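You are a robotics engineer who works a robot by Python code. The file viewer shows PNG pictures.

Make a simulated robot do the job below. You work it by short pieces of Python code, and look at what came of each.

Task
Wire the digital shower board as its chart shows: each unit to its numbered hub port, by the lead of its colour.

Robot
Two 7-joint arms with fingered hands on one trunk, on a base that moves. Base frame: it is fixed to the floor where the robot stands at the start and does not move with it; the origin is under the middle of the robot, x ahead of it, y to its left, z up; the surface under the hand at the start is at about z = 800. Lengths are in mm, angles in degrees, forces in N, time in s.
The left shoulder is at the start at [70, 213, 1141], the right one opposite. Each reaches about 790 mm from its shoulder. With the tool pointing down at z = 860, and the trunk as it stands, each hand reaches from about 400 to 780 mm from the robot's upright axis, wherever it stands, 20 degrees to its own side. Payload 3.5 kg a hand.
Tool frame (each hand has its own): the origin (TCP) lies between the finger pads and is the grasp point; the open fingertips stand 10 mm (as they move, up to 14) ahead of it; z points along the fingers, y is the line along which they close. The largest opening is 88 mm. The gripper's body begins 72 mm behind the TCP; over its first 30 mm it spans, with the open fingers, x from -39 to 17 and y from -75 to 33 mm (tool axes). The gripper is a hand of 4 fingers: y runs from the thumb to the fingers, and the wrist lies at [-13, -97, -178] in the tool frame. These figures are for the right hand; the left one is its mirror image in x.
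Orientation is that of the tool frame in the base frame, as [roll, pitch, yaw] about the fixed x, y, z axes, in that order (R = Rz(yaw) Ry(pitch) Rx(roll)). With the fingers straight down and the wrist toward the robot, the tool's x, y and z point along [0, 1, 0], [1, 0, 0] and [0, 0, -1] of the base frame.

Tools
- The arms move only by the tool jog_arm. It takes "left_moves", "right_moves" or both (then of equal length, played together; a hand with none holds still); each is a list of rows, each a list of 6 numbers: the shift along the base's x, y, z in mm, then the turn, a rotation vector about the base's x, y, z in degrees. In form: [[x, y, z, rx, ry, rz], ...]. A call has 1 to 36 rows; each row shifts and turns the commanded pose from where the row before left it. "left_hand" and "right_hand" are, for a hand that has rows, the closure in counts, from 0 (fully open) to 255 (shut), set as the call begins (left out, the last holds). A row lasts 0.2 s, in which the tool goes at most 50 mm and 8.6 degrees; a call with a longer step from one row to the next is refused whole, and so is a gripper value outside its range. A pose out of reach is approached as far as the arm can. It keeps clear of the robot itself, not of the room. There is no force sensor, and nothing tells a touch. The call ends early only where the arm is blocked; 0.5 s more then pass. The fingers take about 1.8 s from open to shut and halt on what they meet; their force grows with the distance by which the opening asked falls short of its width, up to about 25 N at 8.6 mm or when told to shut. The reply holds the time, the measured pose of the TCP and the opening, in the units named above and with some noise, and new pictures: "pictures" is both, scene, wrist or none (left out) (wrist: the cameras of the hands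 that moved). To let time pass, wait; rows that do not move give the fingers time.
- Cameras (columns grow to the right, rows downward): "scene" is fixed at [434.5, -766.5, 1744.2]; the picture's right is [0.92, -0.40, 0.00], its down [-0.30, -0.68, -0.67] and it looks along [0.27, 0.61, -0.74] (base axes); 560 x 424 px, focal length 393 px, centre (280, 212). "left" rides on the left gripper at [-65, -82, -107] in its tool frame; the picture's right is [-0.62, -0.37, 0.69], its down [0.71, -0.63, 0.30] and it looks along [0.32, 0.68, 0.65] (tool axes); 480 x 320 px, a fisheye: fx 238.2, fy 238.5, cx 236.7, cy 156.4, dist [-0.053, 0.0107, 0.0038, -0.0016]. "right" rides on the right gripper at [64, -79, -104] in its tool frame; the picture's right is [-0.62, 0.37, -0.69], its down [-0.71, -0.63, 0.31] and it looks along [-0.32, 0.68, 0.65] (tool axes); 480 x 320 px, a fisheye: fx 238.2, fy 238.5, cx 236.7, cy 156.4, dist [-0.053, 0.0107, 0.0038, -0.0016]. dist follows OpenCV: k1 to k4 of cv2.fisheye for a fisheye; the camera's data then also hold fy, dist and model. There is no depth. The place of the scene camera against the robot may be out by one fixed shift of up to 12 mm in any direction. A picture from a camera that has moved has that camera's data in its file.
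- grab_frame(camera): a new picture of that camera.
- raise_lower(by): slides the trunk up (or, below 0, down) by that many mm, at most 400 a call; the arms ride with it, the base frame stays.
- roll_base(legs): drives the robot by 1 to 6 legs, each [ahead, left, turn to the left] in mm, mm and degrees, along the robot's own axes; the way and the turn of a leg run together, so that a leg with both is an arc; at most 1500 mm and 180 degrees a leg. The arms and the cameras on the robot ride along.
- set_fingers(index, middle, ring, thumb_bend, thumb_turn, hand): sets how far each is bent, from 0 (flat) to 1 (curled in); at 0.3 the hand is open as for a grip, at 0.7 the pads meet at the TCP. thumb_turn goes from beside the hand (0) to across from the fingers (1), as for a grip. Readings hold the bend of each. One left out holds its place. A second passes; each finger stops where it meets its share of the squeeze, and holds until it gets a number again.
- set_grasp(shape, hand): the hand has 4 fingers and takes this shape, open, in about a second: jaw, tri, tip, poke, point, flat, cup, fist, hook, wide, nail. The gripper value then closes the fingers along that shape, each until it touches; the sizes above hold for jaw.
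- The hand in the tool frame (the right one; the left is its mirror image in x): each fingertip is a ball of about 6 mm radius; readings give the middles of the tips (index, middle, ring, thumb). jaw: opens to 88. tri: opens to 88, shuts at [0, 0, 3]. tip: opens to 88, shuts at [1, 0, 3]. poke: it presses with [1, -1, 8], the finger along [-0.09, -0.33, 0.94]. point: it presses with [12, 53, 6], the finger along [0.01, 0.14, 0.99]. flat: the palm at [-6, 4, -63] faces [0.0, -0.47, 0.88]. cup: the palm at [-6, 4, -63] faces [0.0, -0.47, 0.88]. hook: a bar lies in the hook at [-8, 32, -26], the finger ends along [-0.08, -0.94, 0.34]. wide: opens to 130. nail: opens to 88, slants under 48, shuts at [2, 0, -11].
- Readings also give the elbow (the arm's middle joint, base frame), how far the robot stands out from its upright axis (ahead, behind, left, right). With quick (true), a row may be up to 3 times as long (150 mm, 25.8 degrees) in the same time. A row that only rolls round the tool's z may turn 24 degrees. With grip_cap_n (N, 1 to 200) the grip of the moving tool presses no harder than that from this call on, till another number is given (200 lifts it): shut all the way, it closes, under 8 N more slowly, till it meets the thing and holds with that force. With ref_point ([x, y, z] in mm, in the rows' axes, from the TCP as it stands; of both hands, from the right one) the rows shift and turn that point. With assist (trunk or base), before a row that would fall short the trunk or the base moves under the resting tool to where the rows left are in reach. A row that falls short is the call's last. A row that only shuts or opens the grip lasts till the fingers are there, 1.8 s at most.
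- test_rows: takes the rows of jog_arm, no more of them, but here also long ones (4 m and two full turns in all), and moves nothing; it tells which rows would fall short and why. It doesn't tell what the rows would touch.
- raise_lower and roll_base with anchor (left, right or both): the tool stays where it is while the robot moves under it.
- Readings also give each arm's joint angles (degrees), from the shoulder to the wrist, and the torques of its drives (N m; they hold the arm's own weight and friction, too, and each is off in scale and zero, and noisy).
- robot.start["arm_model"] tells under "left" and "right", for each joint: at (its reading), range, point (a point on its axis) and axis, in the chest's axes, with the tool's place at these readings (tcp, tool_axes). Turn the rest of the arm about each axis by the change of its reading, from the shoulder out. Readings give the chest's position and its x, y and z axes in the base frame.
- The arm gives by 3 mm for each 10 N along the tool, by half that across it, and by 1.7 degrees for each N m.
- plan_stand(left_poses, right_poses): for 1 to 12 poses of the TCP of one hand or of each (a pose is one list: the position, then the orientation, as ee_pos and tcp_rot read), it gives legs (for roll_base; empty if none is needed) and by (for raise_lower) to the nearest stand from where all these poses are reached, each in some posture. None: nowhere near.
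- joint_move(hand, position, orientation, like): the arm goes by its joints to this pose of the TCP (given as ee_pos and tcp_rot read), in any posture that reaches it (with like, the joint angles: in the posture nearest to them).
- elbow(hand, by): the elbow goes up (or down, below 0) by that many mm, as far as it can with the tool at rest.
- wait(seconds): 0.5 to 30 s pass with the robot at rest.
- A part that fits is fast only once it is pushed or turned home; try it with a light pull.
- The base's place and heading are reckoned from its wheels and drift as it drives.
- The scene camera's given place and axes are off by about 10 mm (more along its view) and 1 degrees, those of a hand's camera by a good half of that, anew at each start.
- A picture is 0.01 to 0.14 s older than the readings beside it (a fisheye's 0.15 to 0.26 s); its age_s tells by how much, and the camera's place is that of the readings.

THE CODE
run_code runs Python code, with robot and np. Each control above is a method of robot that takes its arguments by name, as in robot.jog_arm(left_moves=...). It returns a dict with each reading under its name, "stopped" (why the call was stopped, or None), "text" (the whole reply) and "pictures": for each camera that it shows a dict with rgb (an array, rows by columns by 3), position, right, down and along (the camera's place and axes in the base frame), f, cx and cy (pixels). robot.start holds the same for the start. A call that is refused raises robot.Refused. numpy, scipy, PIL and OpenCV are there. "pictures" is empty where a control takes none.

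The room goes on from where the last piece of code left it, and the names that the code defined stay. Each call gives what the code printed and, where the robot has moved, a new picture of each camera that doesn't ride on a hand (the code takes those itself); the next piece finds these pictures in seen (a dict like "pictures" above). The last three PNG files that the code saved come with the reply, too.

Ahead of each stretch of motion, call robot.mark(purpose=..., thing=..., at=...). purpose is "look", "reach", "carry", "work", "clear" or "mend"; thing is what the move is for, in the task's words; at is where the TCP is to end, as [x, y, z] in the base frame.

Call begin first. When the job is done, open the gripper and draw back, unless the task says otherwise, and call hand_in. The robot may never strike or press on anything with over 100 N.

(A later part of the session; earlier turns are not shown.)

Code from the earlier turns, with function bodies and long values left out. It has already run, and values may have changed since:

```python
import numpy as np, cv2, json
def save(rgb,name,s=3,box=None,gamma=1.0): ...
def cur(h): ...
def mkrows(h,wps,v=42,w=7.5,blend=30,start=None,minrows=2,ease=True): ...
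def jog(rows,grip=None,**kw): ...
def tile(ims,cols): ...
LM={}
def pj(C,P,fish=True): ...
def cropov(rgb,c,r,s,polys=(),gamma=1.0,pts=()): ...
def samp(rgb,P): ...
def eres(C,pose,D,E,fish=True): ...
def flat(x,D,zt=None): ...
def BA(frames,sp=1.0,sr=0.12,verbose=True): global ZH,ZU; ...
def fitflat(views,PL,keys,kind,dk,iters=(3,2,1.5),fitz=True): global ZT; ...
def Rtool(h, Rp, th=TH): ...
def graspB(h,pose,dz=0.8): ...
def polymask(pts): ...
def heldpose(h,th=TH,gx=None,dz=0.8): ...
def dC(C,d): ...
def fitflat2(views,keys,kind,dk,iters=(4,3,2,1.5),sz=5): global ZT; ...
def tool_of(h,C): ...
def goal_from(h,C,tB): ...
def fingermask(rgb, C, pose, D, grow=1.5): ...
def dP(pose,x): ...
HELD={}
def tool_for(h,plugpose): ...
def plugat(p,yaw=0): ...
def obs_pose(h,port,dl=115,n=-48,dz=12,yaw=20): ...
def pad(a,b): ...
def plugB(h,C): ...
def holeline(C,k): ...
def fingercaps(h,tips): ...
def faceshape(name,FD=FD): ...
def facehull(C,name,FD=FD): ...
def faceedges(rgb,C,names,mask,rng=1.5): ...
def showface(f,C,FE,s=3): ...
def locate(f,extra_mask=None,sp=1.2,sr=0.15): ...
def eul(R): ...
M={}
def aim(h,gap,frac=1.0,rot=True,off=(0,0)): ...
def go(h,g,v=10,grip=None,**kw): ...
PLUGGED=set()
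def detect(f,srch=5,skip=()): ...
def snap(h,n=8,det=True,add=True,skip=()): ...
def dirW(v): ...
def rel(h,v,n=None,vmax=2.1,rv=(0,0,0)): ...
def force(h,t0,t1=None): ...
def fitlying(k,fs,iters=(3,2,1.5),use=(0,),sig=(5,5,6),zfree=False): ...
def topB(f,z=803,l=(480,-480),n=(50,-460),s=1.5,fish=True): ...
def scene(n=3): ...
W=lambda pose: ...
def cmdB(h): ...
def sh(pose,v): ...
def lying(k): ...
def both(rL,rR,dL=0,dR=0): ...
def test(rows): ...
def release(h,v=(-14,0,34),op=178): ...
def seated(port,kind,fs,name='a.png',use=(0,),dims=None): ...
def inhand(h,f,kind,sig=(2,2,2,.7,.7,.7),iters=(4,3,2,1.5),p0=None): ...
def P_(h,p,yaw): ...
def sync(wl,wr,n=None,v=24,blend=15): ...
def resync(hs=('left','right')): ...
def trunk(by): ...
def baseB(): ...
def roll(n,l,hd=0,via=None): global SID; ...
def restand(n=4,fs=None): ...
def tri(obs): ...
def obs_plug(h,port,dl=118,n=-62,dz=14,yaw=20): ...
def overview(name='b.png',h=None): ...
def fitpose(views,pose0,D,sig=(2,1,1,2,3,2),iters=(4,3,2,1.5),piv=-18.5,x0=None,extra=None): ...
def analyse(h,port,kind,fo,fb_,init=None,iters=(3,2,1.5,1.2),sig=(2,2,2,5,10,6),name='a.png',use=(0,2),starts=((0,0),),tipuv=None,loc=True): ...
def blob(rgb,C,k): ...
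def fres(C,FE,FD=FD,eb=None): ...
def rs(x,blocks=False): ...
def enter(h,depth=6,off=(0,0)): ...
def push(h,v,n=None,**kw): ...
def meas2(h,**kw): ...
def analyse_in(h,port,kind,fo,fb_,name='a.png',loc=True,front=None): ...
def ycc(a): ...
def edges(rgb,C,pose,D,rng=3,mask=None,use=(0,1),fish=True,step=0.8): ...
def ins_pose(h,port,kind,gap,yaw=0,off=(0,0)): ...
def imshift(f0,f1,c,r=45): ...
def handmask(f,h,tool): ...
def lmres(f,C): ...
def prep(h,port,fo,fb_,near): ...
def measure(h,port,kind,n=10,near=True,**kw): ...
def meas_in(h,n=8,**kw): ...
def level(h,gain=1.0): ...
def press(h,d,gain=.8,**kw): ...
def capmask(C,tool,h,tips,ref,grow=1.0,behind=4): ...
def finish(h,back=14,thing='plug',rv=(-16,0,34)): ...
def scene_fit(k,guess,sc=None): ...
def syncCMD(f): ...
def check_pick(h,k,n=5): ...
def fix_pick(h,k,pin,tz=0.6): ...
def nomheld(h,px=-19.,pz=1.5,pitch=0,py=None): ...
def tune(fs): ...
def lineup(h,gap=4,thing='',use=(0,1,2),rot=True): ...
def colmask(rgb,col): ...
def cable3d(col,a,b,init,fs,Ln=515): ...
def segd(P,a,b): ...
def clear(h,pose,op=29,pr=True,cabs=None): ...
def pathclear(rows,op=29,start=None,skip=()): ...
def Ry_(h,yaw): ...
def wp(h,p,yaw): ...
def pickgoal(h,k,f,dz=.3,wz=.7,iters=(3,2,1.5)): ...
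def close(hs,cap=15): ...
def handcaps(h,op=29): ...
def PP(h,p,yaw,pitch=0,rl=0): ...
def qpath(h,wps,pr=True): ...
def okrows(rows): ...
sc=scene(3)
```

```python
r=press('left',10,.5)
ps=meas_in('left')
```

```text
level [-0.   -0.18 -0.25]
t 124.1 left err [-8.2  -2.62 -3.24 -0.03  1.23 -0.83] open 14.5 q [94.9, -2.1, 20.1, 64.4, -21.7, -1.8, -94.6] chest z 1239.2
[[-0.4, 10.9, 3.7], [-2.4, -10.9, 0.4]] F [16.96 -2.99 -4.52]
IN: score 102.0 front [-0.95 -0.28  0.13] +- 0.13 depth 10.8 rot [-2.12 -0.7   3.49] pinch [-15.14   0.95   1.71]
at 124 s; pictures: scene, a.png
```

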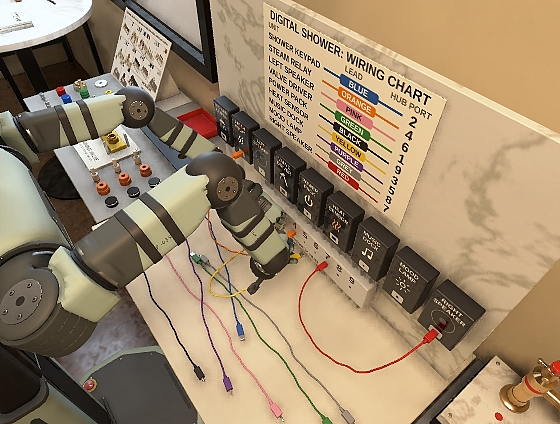

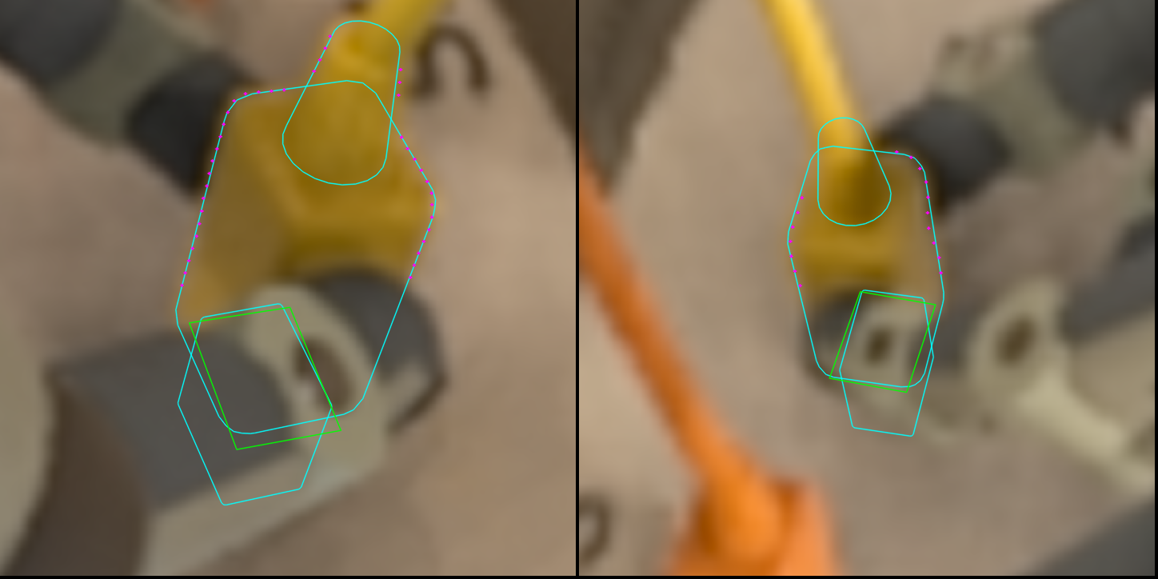

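```python
r=press('left',3,1.0)
ps=meas_in('left')
```

```text
level [-0.    1.41  0.07]
t 125.2 left err [-8.93 -3.83 -2.91 -0.11  1.21 -1.09] open 14.9 q [94.5, -1.9, 20.1, 63.4, -22.0, -2.5, -94.6] chest z 1239.2
[[-0.4, 10.9, 3.7], [-3.7, -11.2, 1.0]] F [19.34 -1.92 -5.74]
IN: score 102.0 front [-0.51 -0.18  0.06] +- 0.13 depth 11.3 rot [-2.67 -0.82  1.64] pinch [-14.39   0.96   1.84]
at 125 s; pictures: scene, a.png
```

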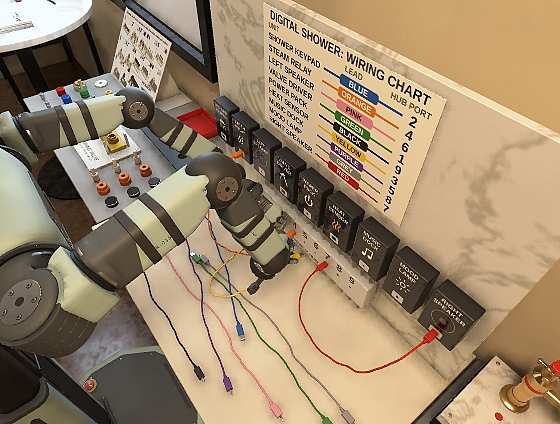

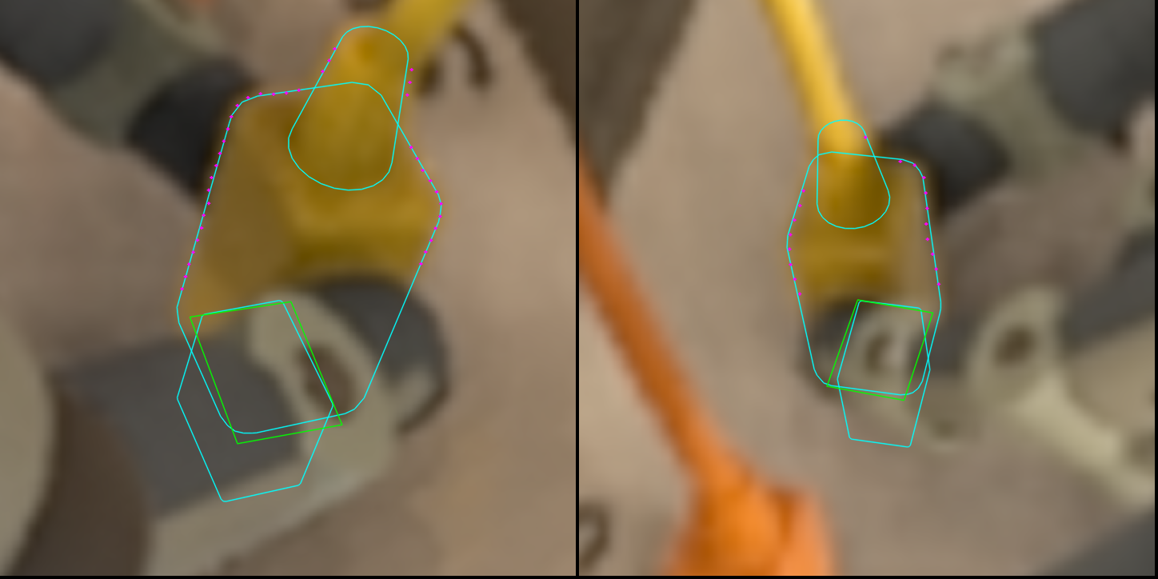

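```python
ok=finish('left',16,'yellow plug in hub port 3')
print(ok,PLUGGED)
```

```text
t 126.5 left err [ 2.21  0.05 -1.71  0.04  0.63 -0.18] open 14.0 q [96.4, -0.5, 21.7, 68.6, -20.4, 1.1, -96.9] chest z 1238.2
[[-0.4, 12.0, 2.7], [-1.3, -10.3, 1.1]] F [-2.49  2.38  0.81]
IN: score 100.0 front [-1.18 -0.08  0.19] +- 0.14 depth 10.6 rot [-2.78  0.88 -1.68] pinch [-16.72   1.92   1.9 ]
NOT HOLDING
False {'H7', 'U9', 'H4', 'U2'}
at 128 s; pictures: scene, b.png
```

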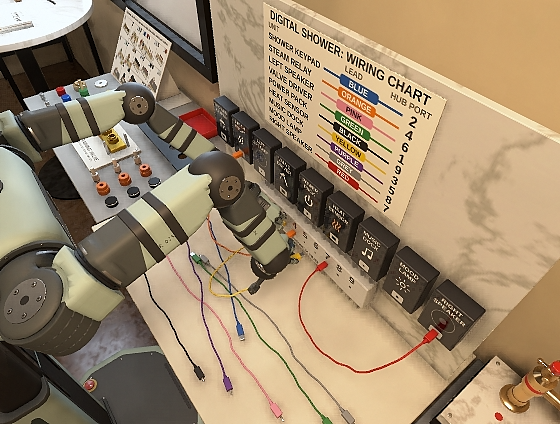

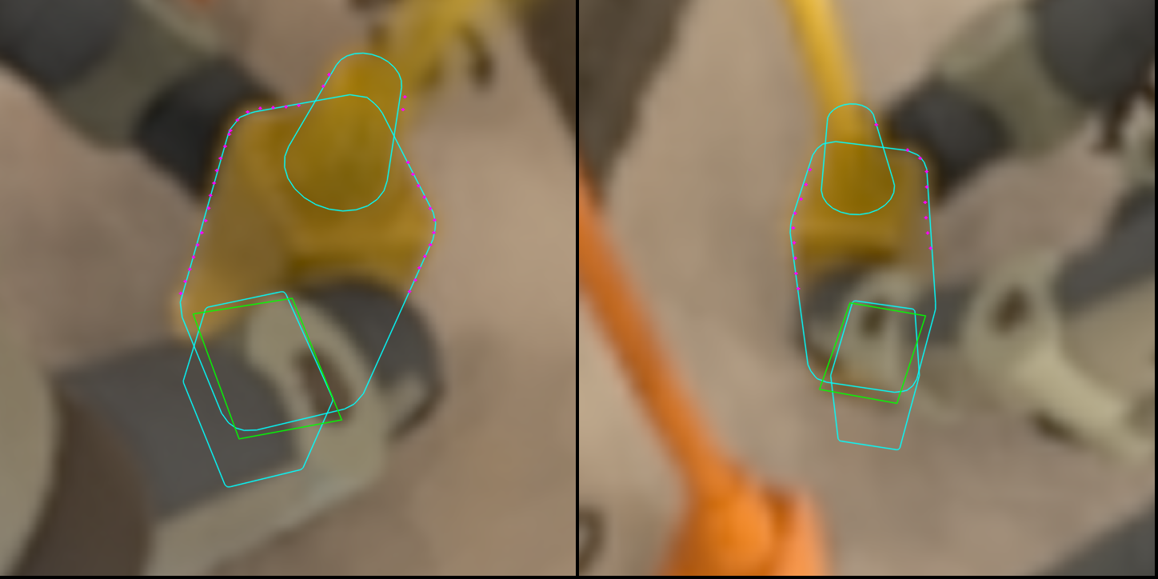

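```python
print(list(LM.keys()))
ps=meas_in('left',n=24,front=0,name=None)
m=M['left'];fo,fb_=m['fo'],m['fb']
print(fo['d'],fo['obs'].keys(),[(n,len(e)) for n,e in fo['FE']]);print(fb_['d'],fb_['obs'].keys(),[(n,len(e)) for n,e in fb_['FE']])
C_=fb_['C'];p4=seated('H4','usb',[fb_],name=None);fb_['C']=C_
save(tile([cropov(fo['rgb'],pj(fo['C'],LM['H3']+[-10,0,0]),40,9,gamma=.7),cropov(fb_['rgb'],pj(fb_['C'],LM['H3']+[-5,-12,0]),36,10,gamma=.7)],2),'a.png',1)
overview(h='left')
```

```text
['H1', 'D1', 'U1', 'H2', 'D2', 'U2', 'H3', 'D3', 'U3', 'H4', 'D4', 'U4', 'H5', 'D5', 'U5', 'H6', 'D6', 'U6', 'H7', 'D7', 'U7', 'H8', 'D8', 'U8', 'H9', 'D9', 'U9']
IN: score 93.0 front [-1.41 -0.16  0.1 ] +- 0.14 depth 10.4 rot [-3.14  0.68 -1.22] pinch [-18.14   2.17   1.73]
[-3.15  0.29 -1.19  0.06 -0.11 -0.02] dict_keys(['H2', 'D2', 'H6', 'D6', 'U6']) [('H2', 60), ('U6', 12), ('U5p', 45), ('U6p', 47)]
[ 0.13  0.25 -1.05 -0.28 -0.14 -0.06] dict_keys(['H1', 'U4']) [('H1', 19), ('U4', 28), ('U4p', 72), ('U6p', 31)]
H4 front [-0.    0.14  0.38] rot [-0.36  1.3   2.48]
at 128 s; pictures: a.png, b.png
```

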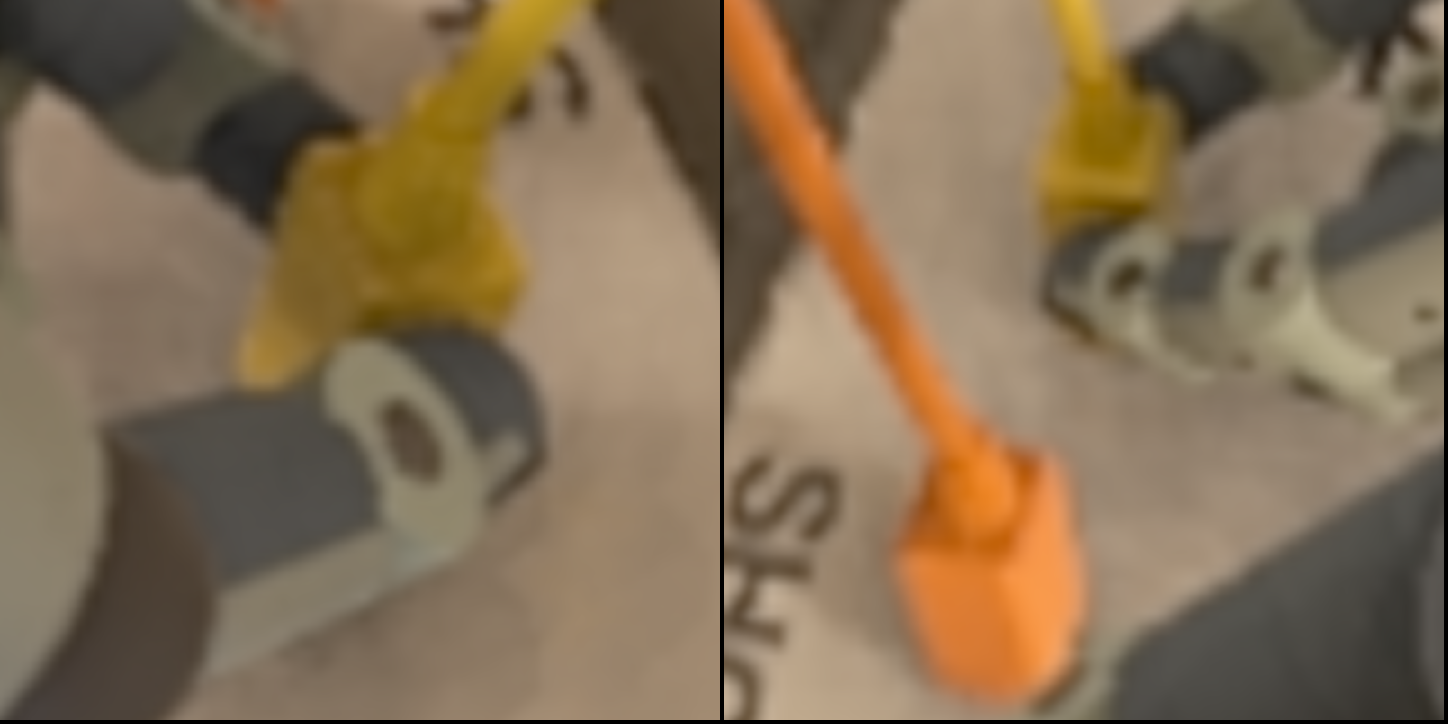

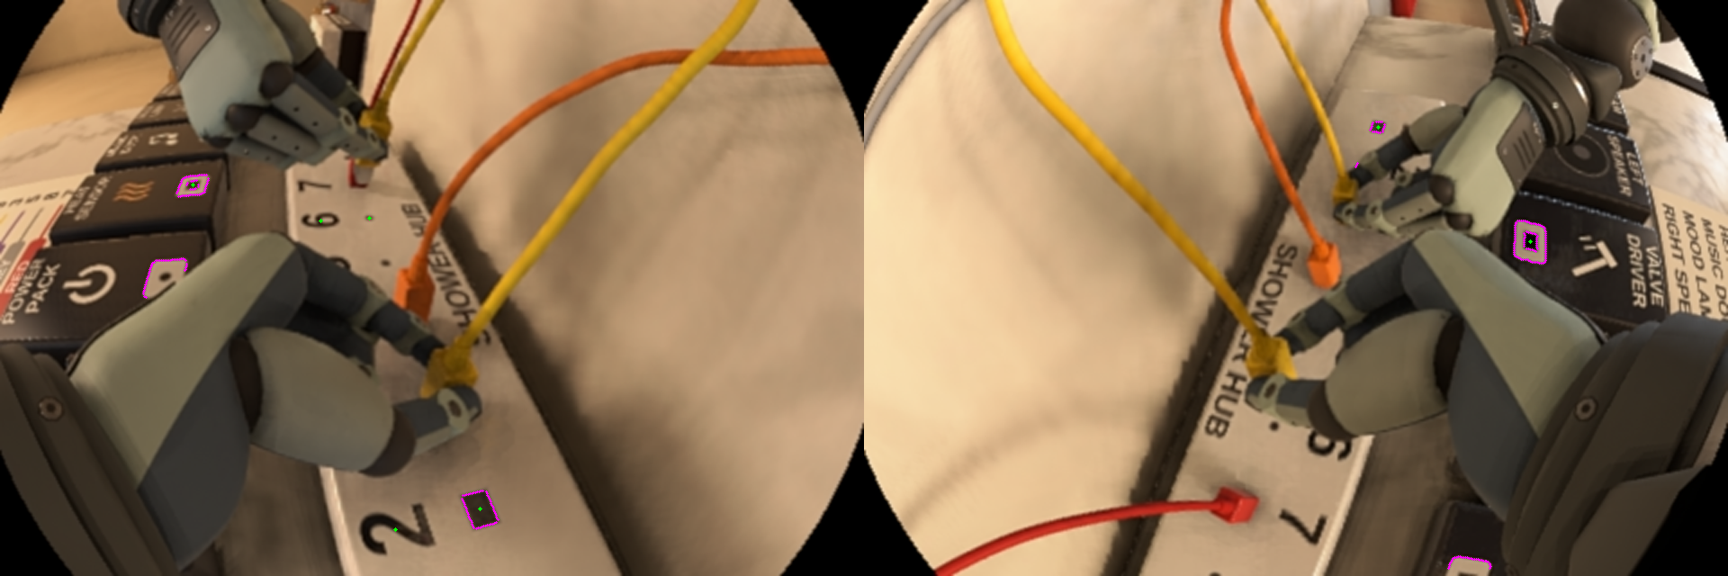

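```python
robot.mark(purpose='work',thing='press the yellow plug home in hub port 3',at=[float(v) for v in cur('left')[0]])
r=push('left',[20,0.9,0],n=6)
ps=meas_in('left',n=16,front=0);KEEP=dict(M['left'])
```

```text
t 129.3 left err [-8.25 -4.35 -1.21  0.05  0.94 -0.93] open 16.6 q [94.0, -1.2, 21.7, 62.3, -20.8, -3.7, -95.8] chest z 1237.5
[[-6.9, 10.1, 3.4], [-9.7, -10.2, 1.1]] F [19.07 -1.01 -6.43]
IN: score 111.0 front [-0.77 -0.02 -0.11] +- 0.1 depth 11.0 rot [-1.63 -3.79  0.53] pinch [-8.35  1.88  3.51]
at 130 s; pictures: scene, a.png
```

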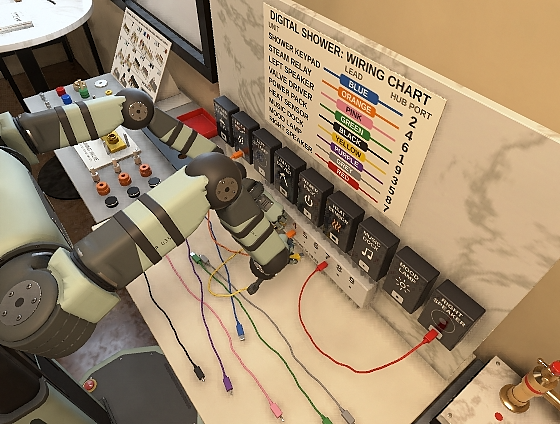

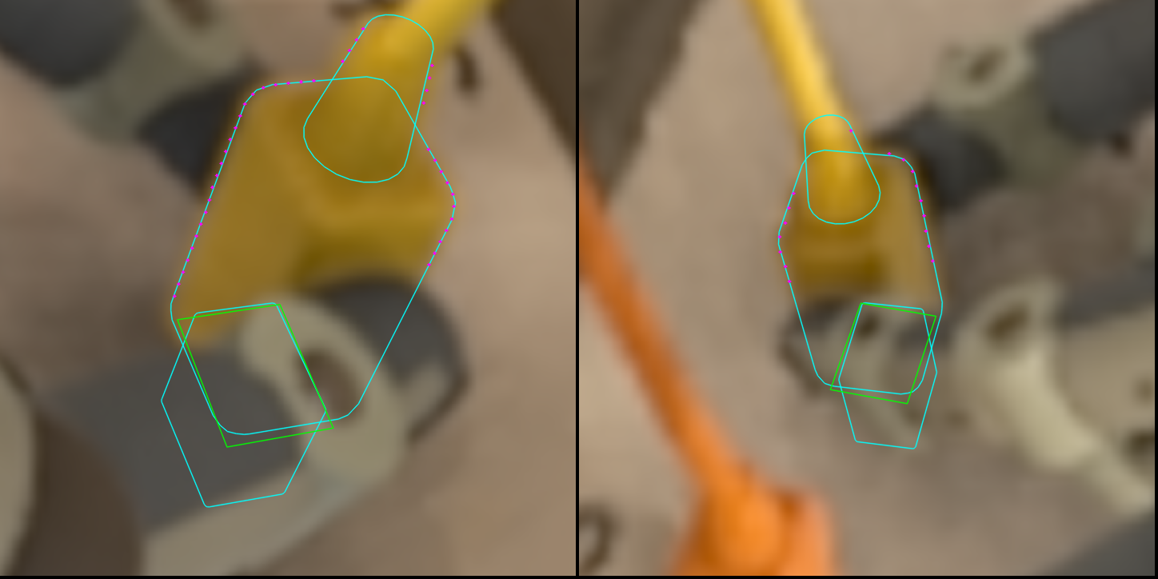

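```python
r=push('left',[-3.5,0,2.0],n=2)
ps=meas_in('left',n=16,front=0);K1=dict(M['left'])
```

```text
t 130.5 left err [-5.03 -3.51 -3.01  0.24  0.89 -0.63] open 17.1 q [94.7, -1.2, 21.6, 63.6, -20.5, -2.6, -95.8] chest z 1238.1
[[-6.9, 10.1, 3.4], [-7.6, -10.4, 0.7]] F [14.22 -1.58 -3.18]
IN: score 115.0 front [-0.49  0.11 -0.13] +- 0.11 depth 11.3 rot [-1.58 -3.91  0.26] pinch [-8.69  1.81  3.86]
at 131 s; pictures: scene, a.png
```

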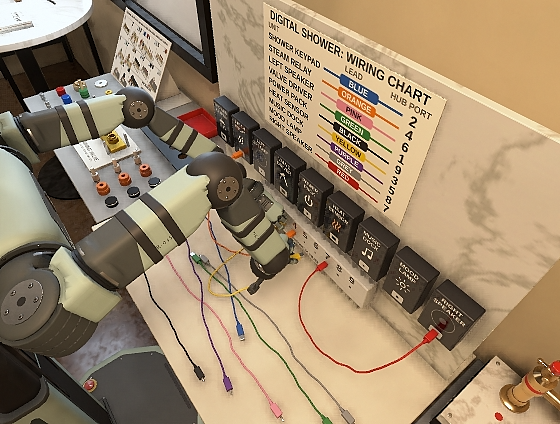

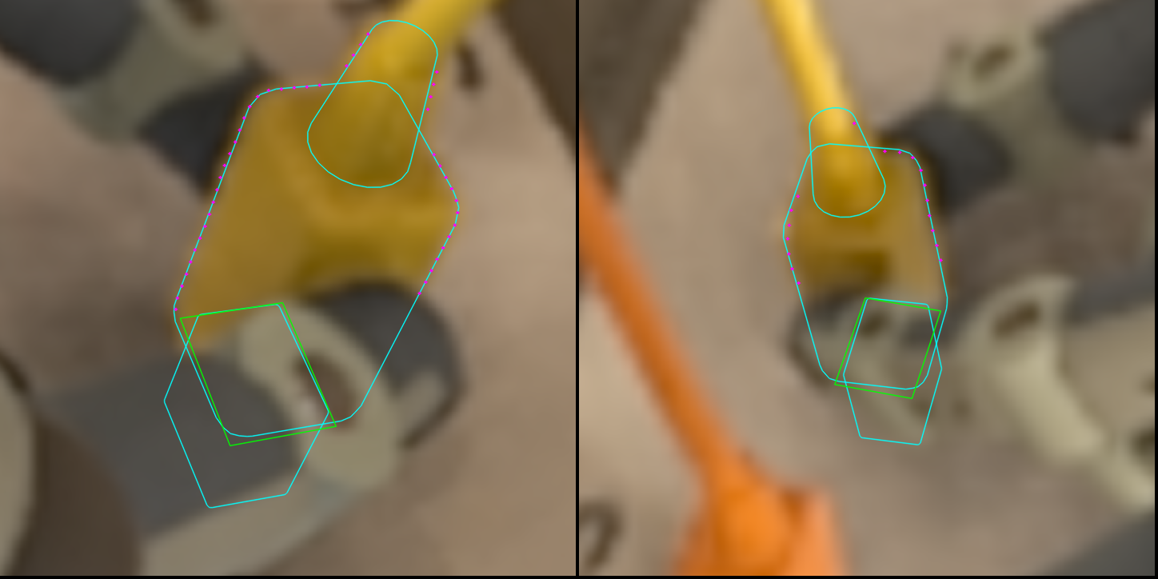

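```python
r=push('left',[0.5,0,2.6],n=2)
ps=meas_in('left',n=16,front=0);K2=dict(M['left'])
```

```text
t 131.2 left err [-6.12 -2.82 -5.41  0.27  1.11 -0.58] open 16.8 q [95.0, -1.2, 21.6, 63.9, -20.5, -2.6, -95.7] chest z 1237.5
[[-6.9, 10.1, 3.4], [-7.4, -8.9, 0.9]] F [12.1   0.97  1.84]
IN: score 110.0 front [-0.39  0.03 -0.06] +- 0.11 depth 11.4 rot [-1.16 -3.12 -0.22] pinch [-8.82  1.85  3.94]
at 131 s; pictures: scene, a.png
```

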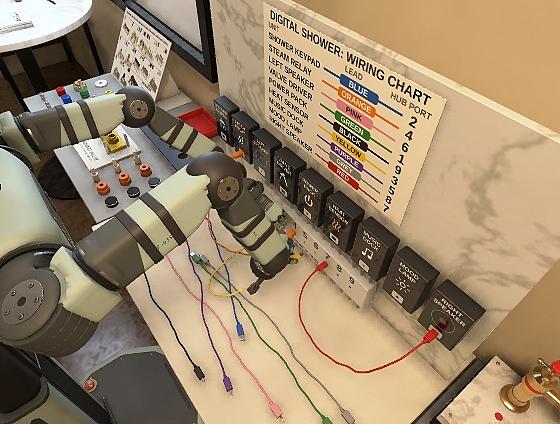

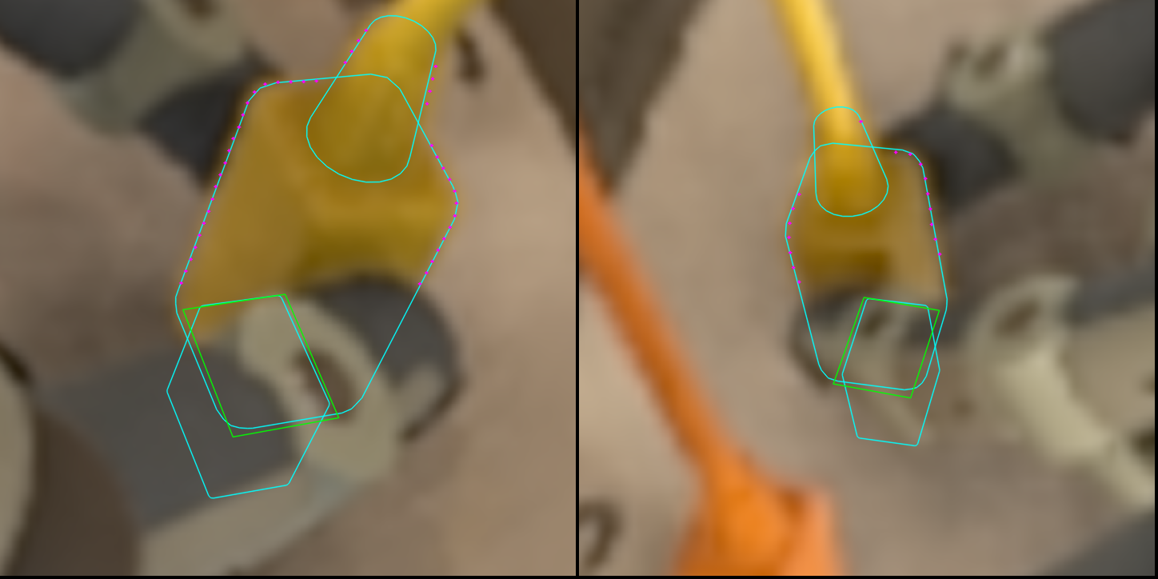

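```python
r=push('left',[-9,0,-1],n=3)
ps=meas_in('left',n=16,front=0);K3=dict(M['left'])
```

```text
t 132.1 left err [ 0.08  0.18 -3.51  0.04  0.63 -0.18] open 16.6 q [96.1, -0.8, 21.4, 66.7, -20.7, -0.4, -96.0] chest z 1237.9
[[-6.9, 10.1, 3.4], [-6.4, -10.2, 1.3]] F [0.18 1.75 0.  ]
IN: score 106.0 front [-0.42  0.    0.05] +- 0.13 depth 11.4 rot [ 0.04  0.53 -3.52] pinch [-10.71   2.69   4.47]
at 132 s; pictures: scene, a.png
```

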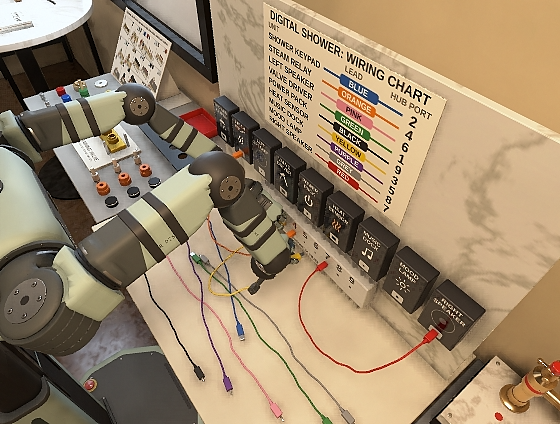

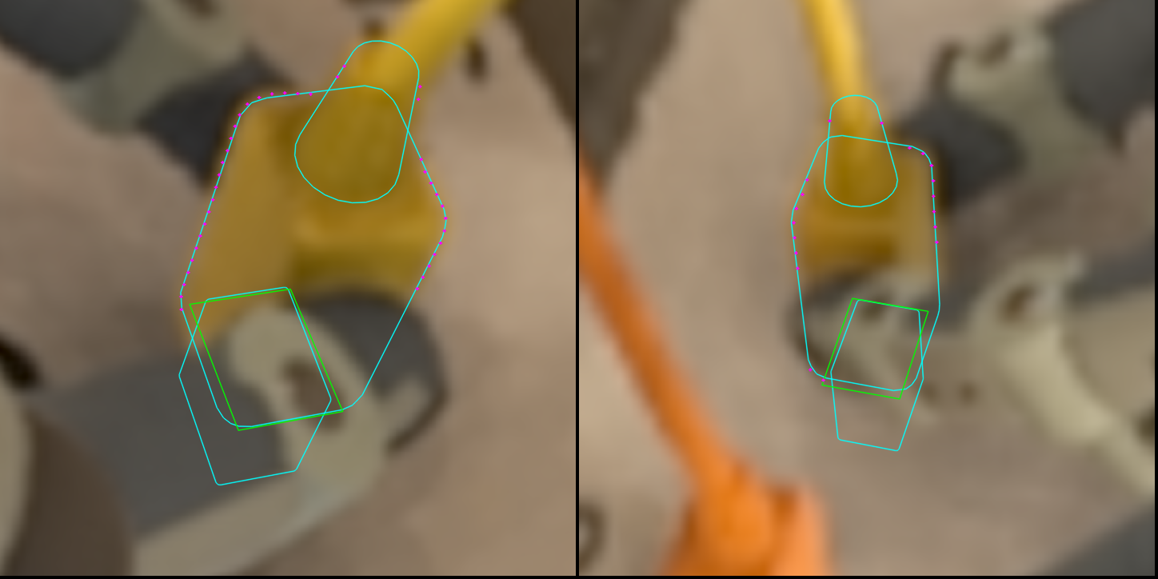

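```python
robot.mark(purpose='work',thing='light pull on the yellow plug in hub port 3',at=[float(v) for v in cur('left')[0]])
r=push('left',[-2.2,-1.4,0],n=2)
ps=meas_in('left',n=16,front=0);K4=dict(M['left'])
```

```text
t 132.8 left err [ 1.63  2.12 -4.01  0.2   0.68  0.02] open 16.5 q [96.2, -0.8, 21.4, 67.0, -20.6, 0.0, -96.0] chest z 1238.0
[[-6.9, 10.1, 3.4], [-4.6, -9.2, 1.4]] F [-1.34 -0.49 -1.51]
IN: score 107.0 front [-0.75  0.08  0.01] +- 0.15 depth 11.0 rot [ 0.71  0.75 -4.78] pinch [-10.96   2.81   4.28]
at 133 s; pictures: scene, a.png
```

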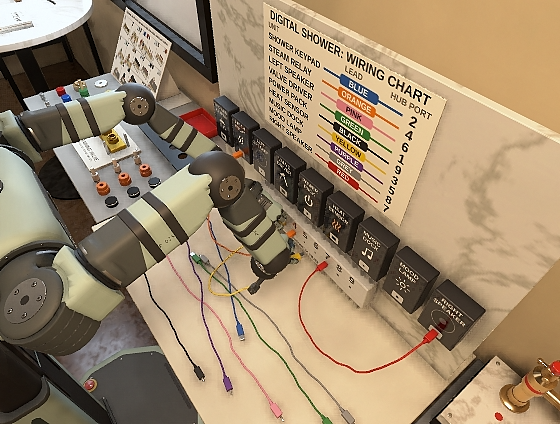

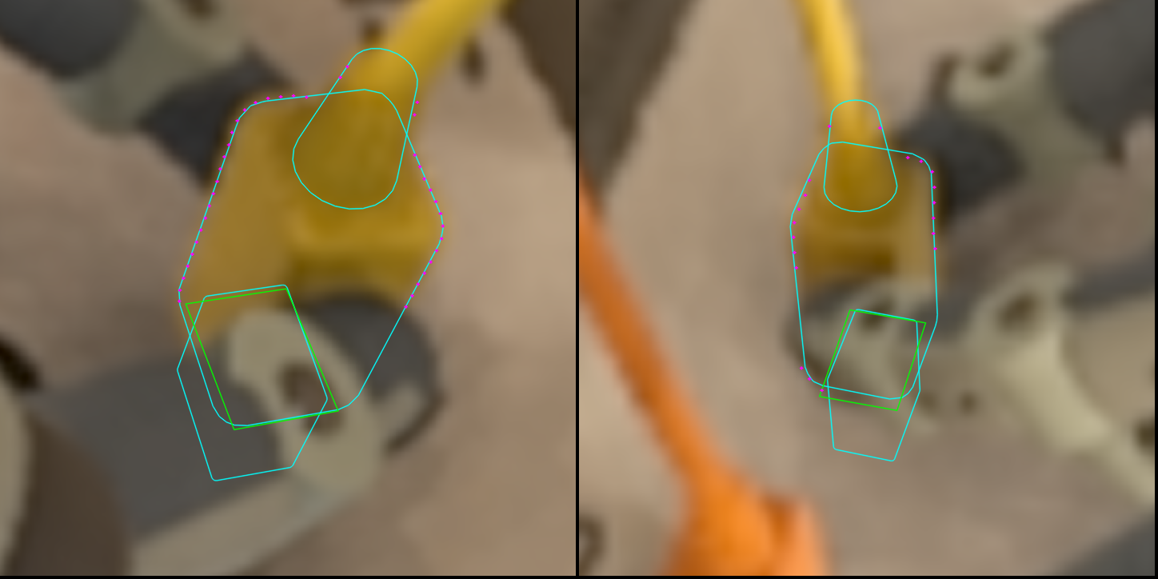

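```python
r=push('left',[7,-0.3,0],n=3)
g=W(sh(cmdB('left'),(-20,0,34)));robot.mark(purpose='clear',thing='yellow plug just seated',at=[float(x) for x in g[0]])
r=jog({'left':rel('left',[-4,0,0],n=2)+mkrows('left',[g],v=20,start=W(sh(cmdB('left'),(-4,0,0))))},{'left':178})
PLUGGED.add('H3')
fo=snap('left',12,skip=('H3',));fb_=snap('right',12,skip=('H3',));prep('left','H3',fo,fb_,True)
ps=seated('H3','usb',[fo,fb_],use=(0,2));M['last']=(fo,fb_)
ps=seated('H4','usb',[fo,fb_],use=(0,2),name=None)
print(fo['tips'])
```

```text
t 133.7 left err [-3.27 -0.57 -3.71  0.04  0.94 -0.23] open 16.5 q [95.5, -1.0, 21.4, 65.2, -20.6, -1.5, -95.6] chest z 1238.9
[[-8.2, 11.1, 2.9], [-7.6, -11.3, 2.0]] F [ 6.27 -1.9  -2.33]
t 135.3 left err [-0.02  1.76 -5.81  0.04  0.63 -0.08] open 26.2 q [103.7, 0.1, 21.3, 76.7, -20.1, 2.8, -95.2] chest z 1237.9
H3 front [-0.28  0.11  0.05] rot [-4.13 -0.11 -1.31]
H4 front [-0.16 -0.07  0.34] rot [-0.56  0.22  0.55]
[[ -0.8  18.9   3.8]
 [  6.9  -3.1 -40.8]
 [ 21.7  -5.6 -47.4]
 [ -1.1 -20.    2. ]]
at 135 s; pictures: scene, a.png
```

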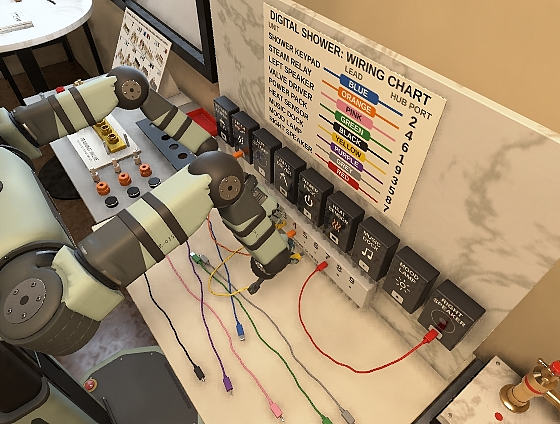

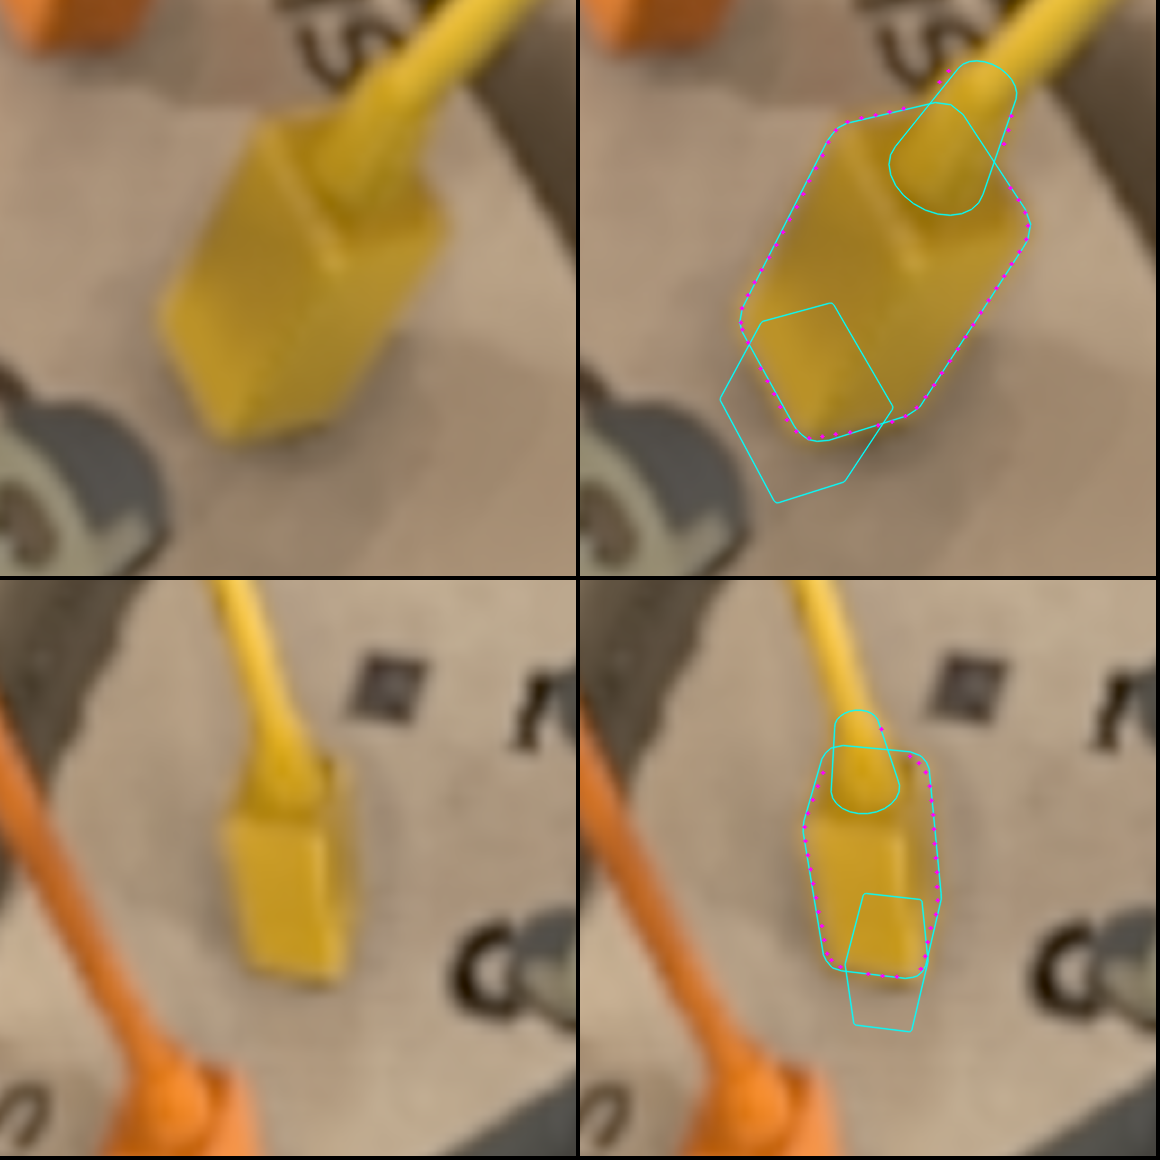

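```python
def tiltgap(ps,port):
    e=np.radians(np.abs(eul(ps[1])));return -(ps[0][0]-LM[port][0])-7*e[2]-6*e[1]
def resync(*fs):
    tune(list(fs))
    for f in fs: f['C0']=f['C']
    for f in fs: syncCMD(f)
syncCMD(fo);syncCMD(fb_)
HELD['right']=nomheld('right',-18.5,1.6,pitch=-4,py=.6)
gi=W(ins_pose('right','U6','usb',13));go_=W(obs_pose('left','U6'))
wl=[wp('left',(-70,75,950),10),go_];wr=[wp('right',(-75,-75,950),-10),gi]
rows=sync(wl,wr,v=30,blend=20);ok=test(rows);pathclear(rows)
if ok:
    robot.mark(purpose='carry',thing='yellow lead to the heat sensor',at=[float(v) for v in gi[0]])
    r=jog(rows)
    ps=measure('right','U6','usb',near=False,starts=[(0,0),(6,0),(-4,0)],use=(0,1,2))
    overview(h='right')
```

```text
8 rows: ['every row is in reach']
  left cables {} max n -25 min z 905
  right cables {} max n -36 min z 882
t 138.1 left err [-0.53 -0.51  3.2  -0.04  0.21 -0.24] open 25.4 q [118.4, -13.5, 40.3, 85.6, 19.5, 17.7, -68.9] chest z 1240.2
t 138.1 right err [ 2.07 -1.94 -0.65 -0.02  0.51  0.16] open 3.8 q [117.1, 4.4, -29.8, 86.0, -67.2, 1.0, -94.0] chest z 1240.2
  start 0 0 score 126.1 [-16.47   0.02  -1.04] [-1.04 -2.21  2.96]
  start 6 0 score 126.1 [-16.46   0.    -1.04] [-0.96 -2.21  2.94]
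  start -4 0 score 126.1 [-16.46   0.01  -1.03] [-1.02 -2.23  2.96]
cams [-2.1   0.86 -0.73 -0.18 -0.22 -0.14] 13 116 [-1.25  0.09 -0.75 -0.03 -0.04 -0.2 ] 14 337
change [-2.88 -0.08 -0.82 -0.94 -2.5   2.93] score 126.0 | TIP [-16.46   0.01  -1.03] front [-28.24  -0.6   -1.49] rot [-1.02 -2.23  2.96] pinch [-15.49   0.49   2.3 ]
at 139 s; pictures: scene, a.png, b.png
```

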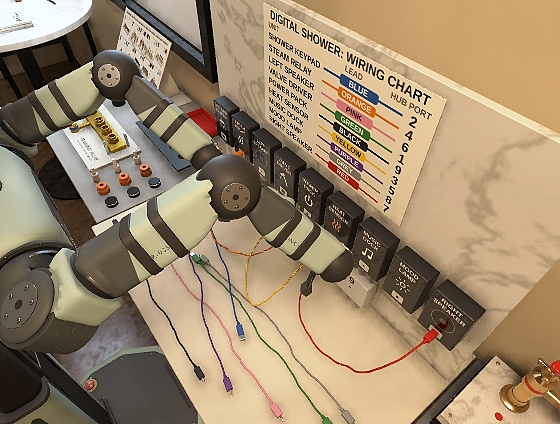

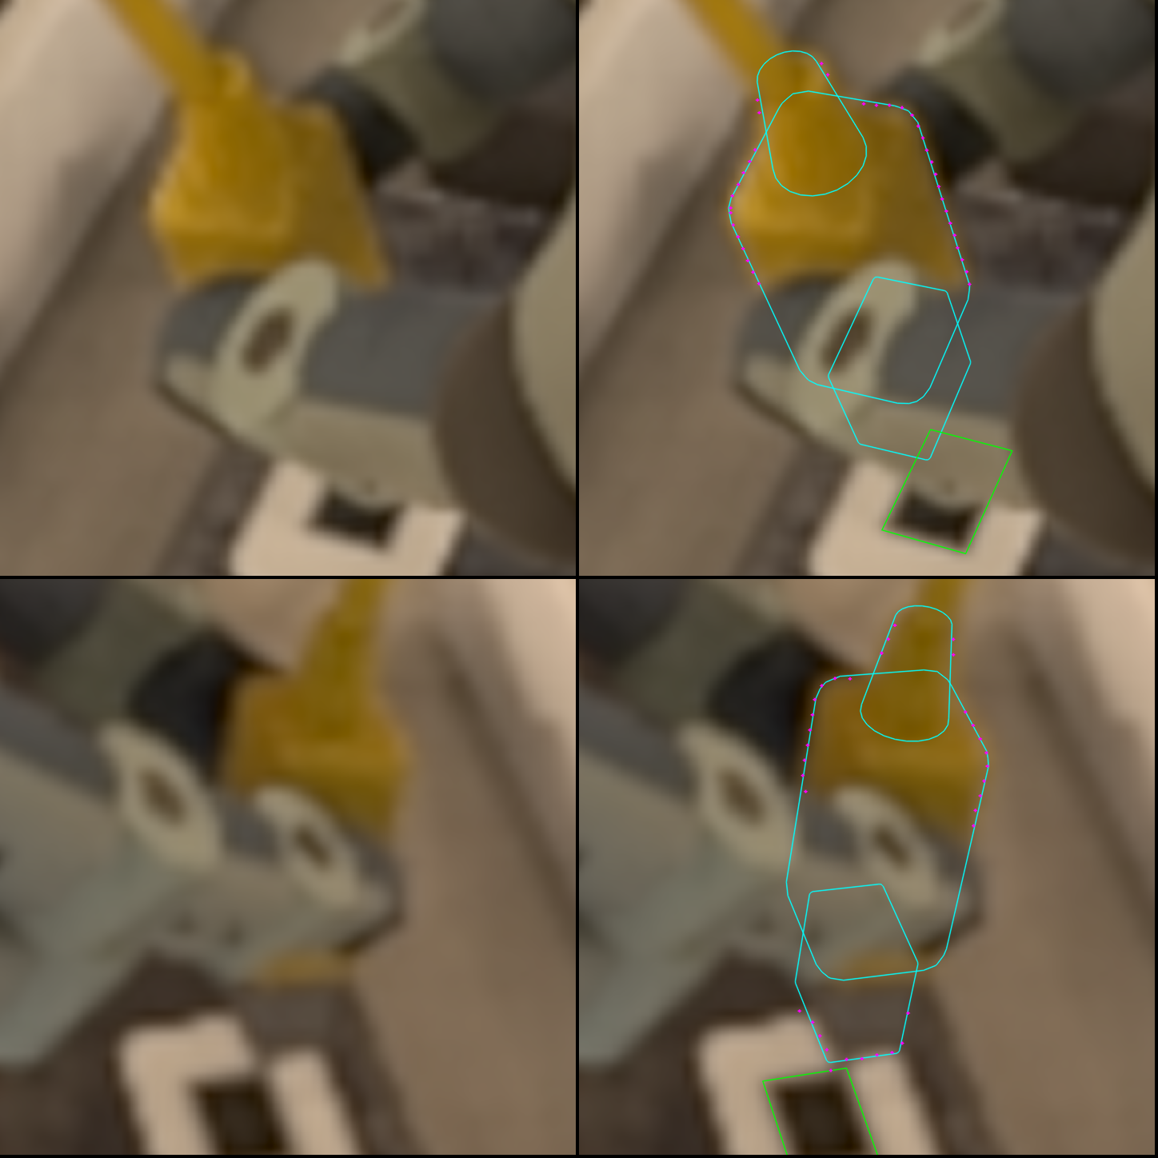

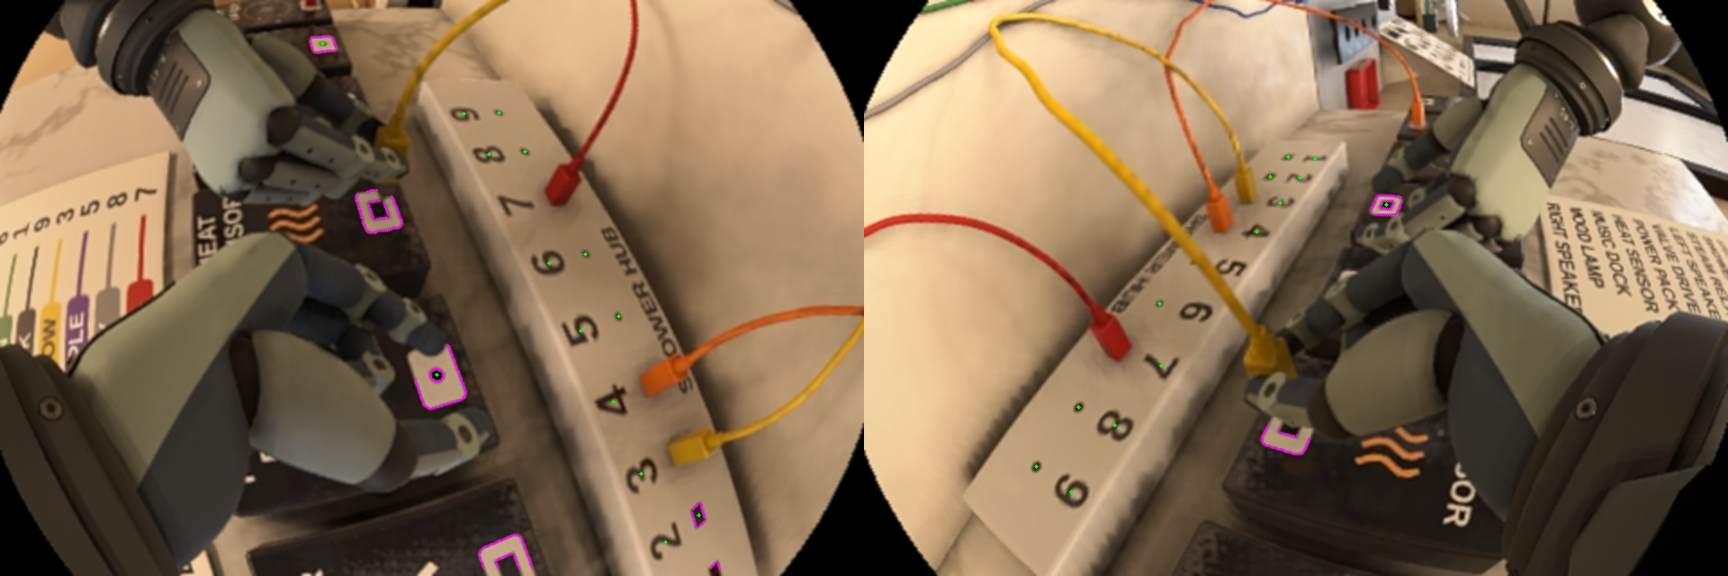

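```python
ps=lineup('right',4,'yellow lead into the heat sensor')
```

```text
t 140.6 right err [ 1.02 -0.69 -0.11  0.4   0.61  0.27] open 3.3 q [116.8, 5.0, -28.3, 82.2, -65.3, -0.7, -87.2] chest z 1240.2
cams [-1.2  -0.57  0.03 -0.19 -0.25 -0.25] 14 136 [-1.44 -0.29 -0.71  0.03 -0.02 -0.13] 15 323
change [-0.1  -0.71 -0.04 -0.96 -0.96  1.8 ] score 122.0 | TIP [-3.97  0.3   1.77] front [-15.76  -0.07   1.57] rot [-0.56 -0.98  1.79] pinch [-15.31   1.06   2.31]
at 141 s; pictures: scene, a.png
```

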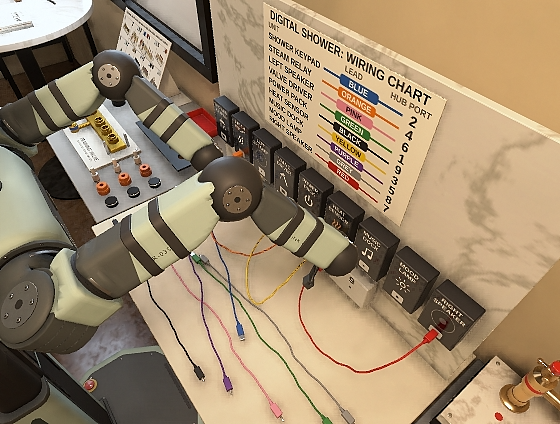

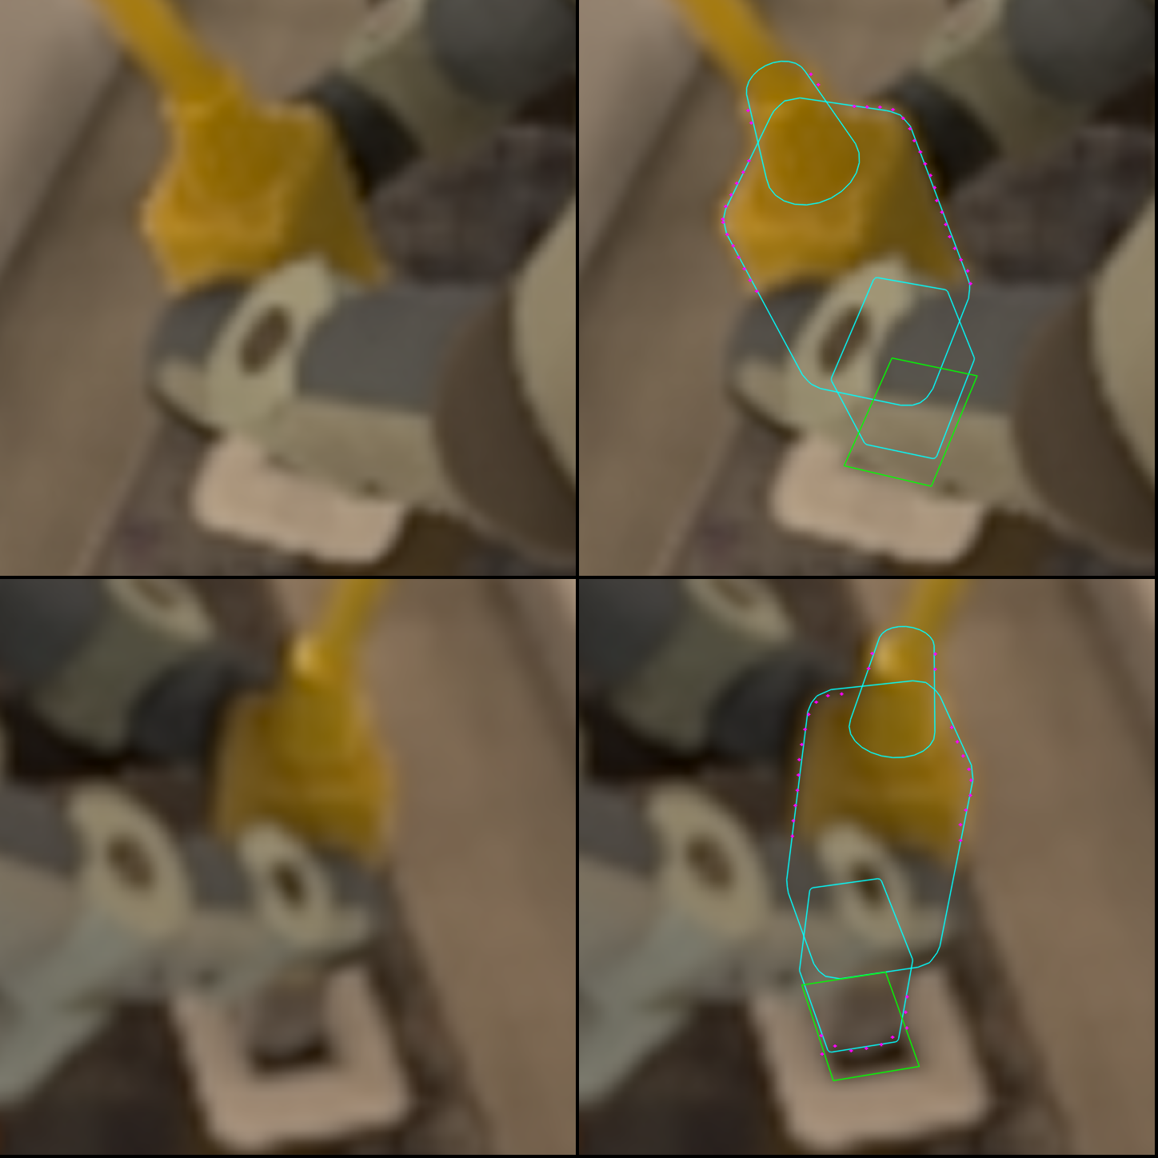

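```python
ps=lineup('right',3,'yellow lead into the heat sensor',rot=False)
t=M['right']['tip']
if np.hypot(t[1],t[2])<1.1:
    r=enter('right',7)
    ps=measure('right','U6','usb',iters=(2,1.5,1.2),sig=(2,1,1,3,3,2),use=(0,2))
```

```text
t 141.6 right err [2.81 0.1  1.45 0.4  0.61 0.37] open 3.3 q [116.5, 5.0, -28.1, 81.7, -65.2, -0.7, -87.0] chest z 1240.2
cams [-2.96 -0.24 -0.7  -0.2  -0.19 -0.33] 13 135 [-1.38 -0.24 -0.79  0.04 -0.01 -0.13] 15 320
change [ 0.51  0.48 -0.4   1.49  0.48  2.1 ] score 118.0 | TIP [-2.41  2.32  0.16] front [-14.18   1.52   0.07] rot [ 0.9  -0.41  3.91] pinch [-15.82   0.55   2.72]
at 142 s; pictures: scene, a.png
```

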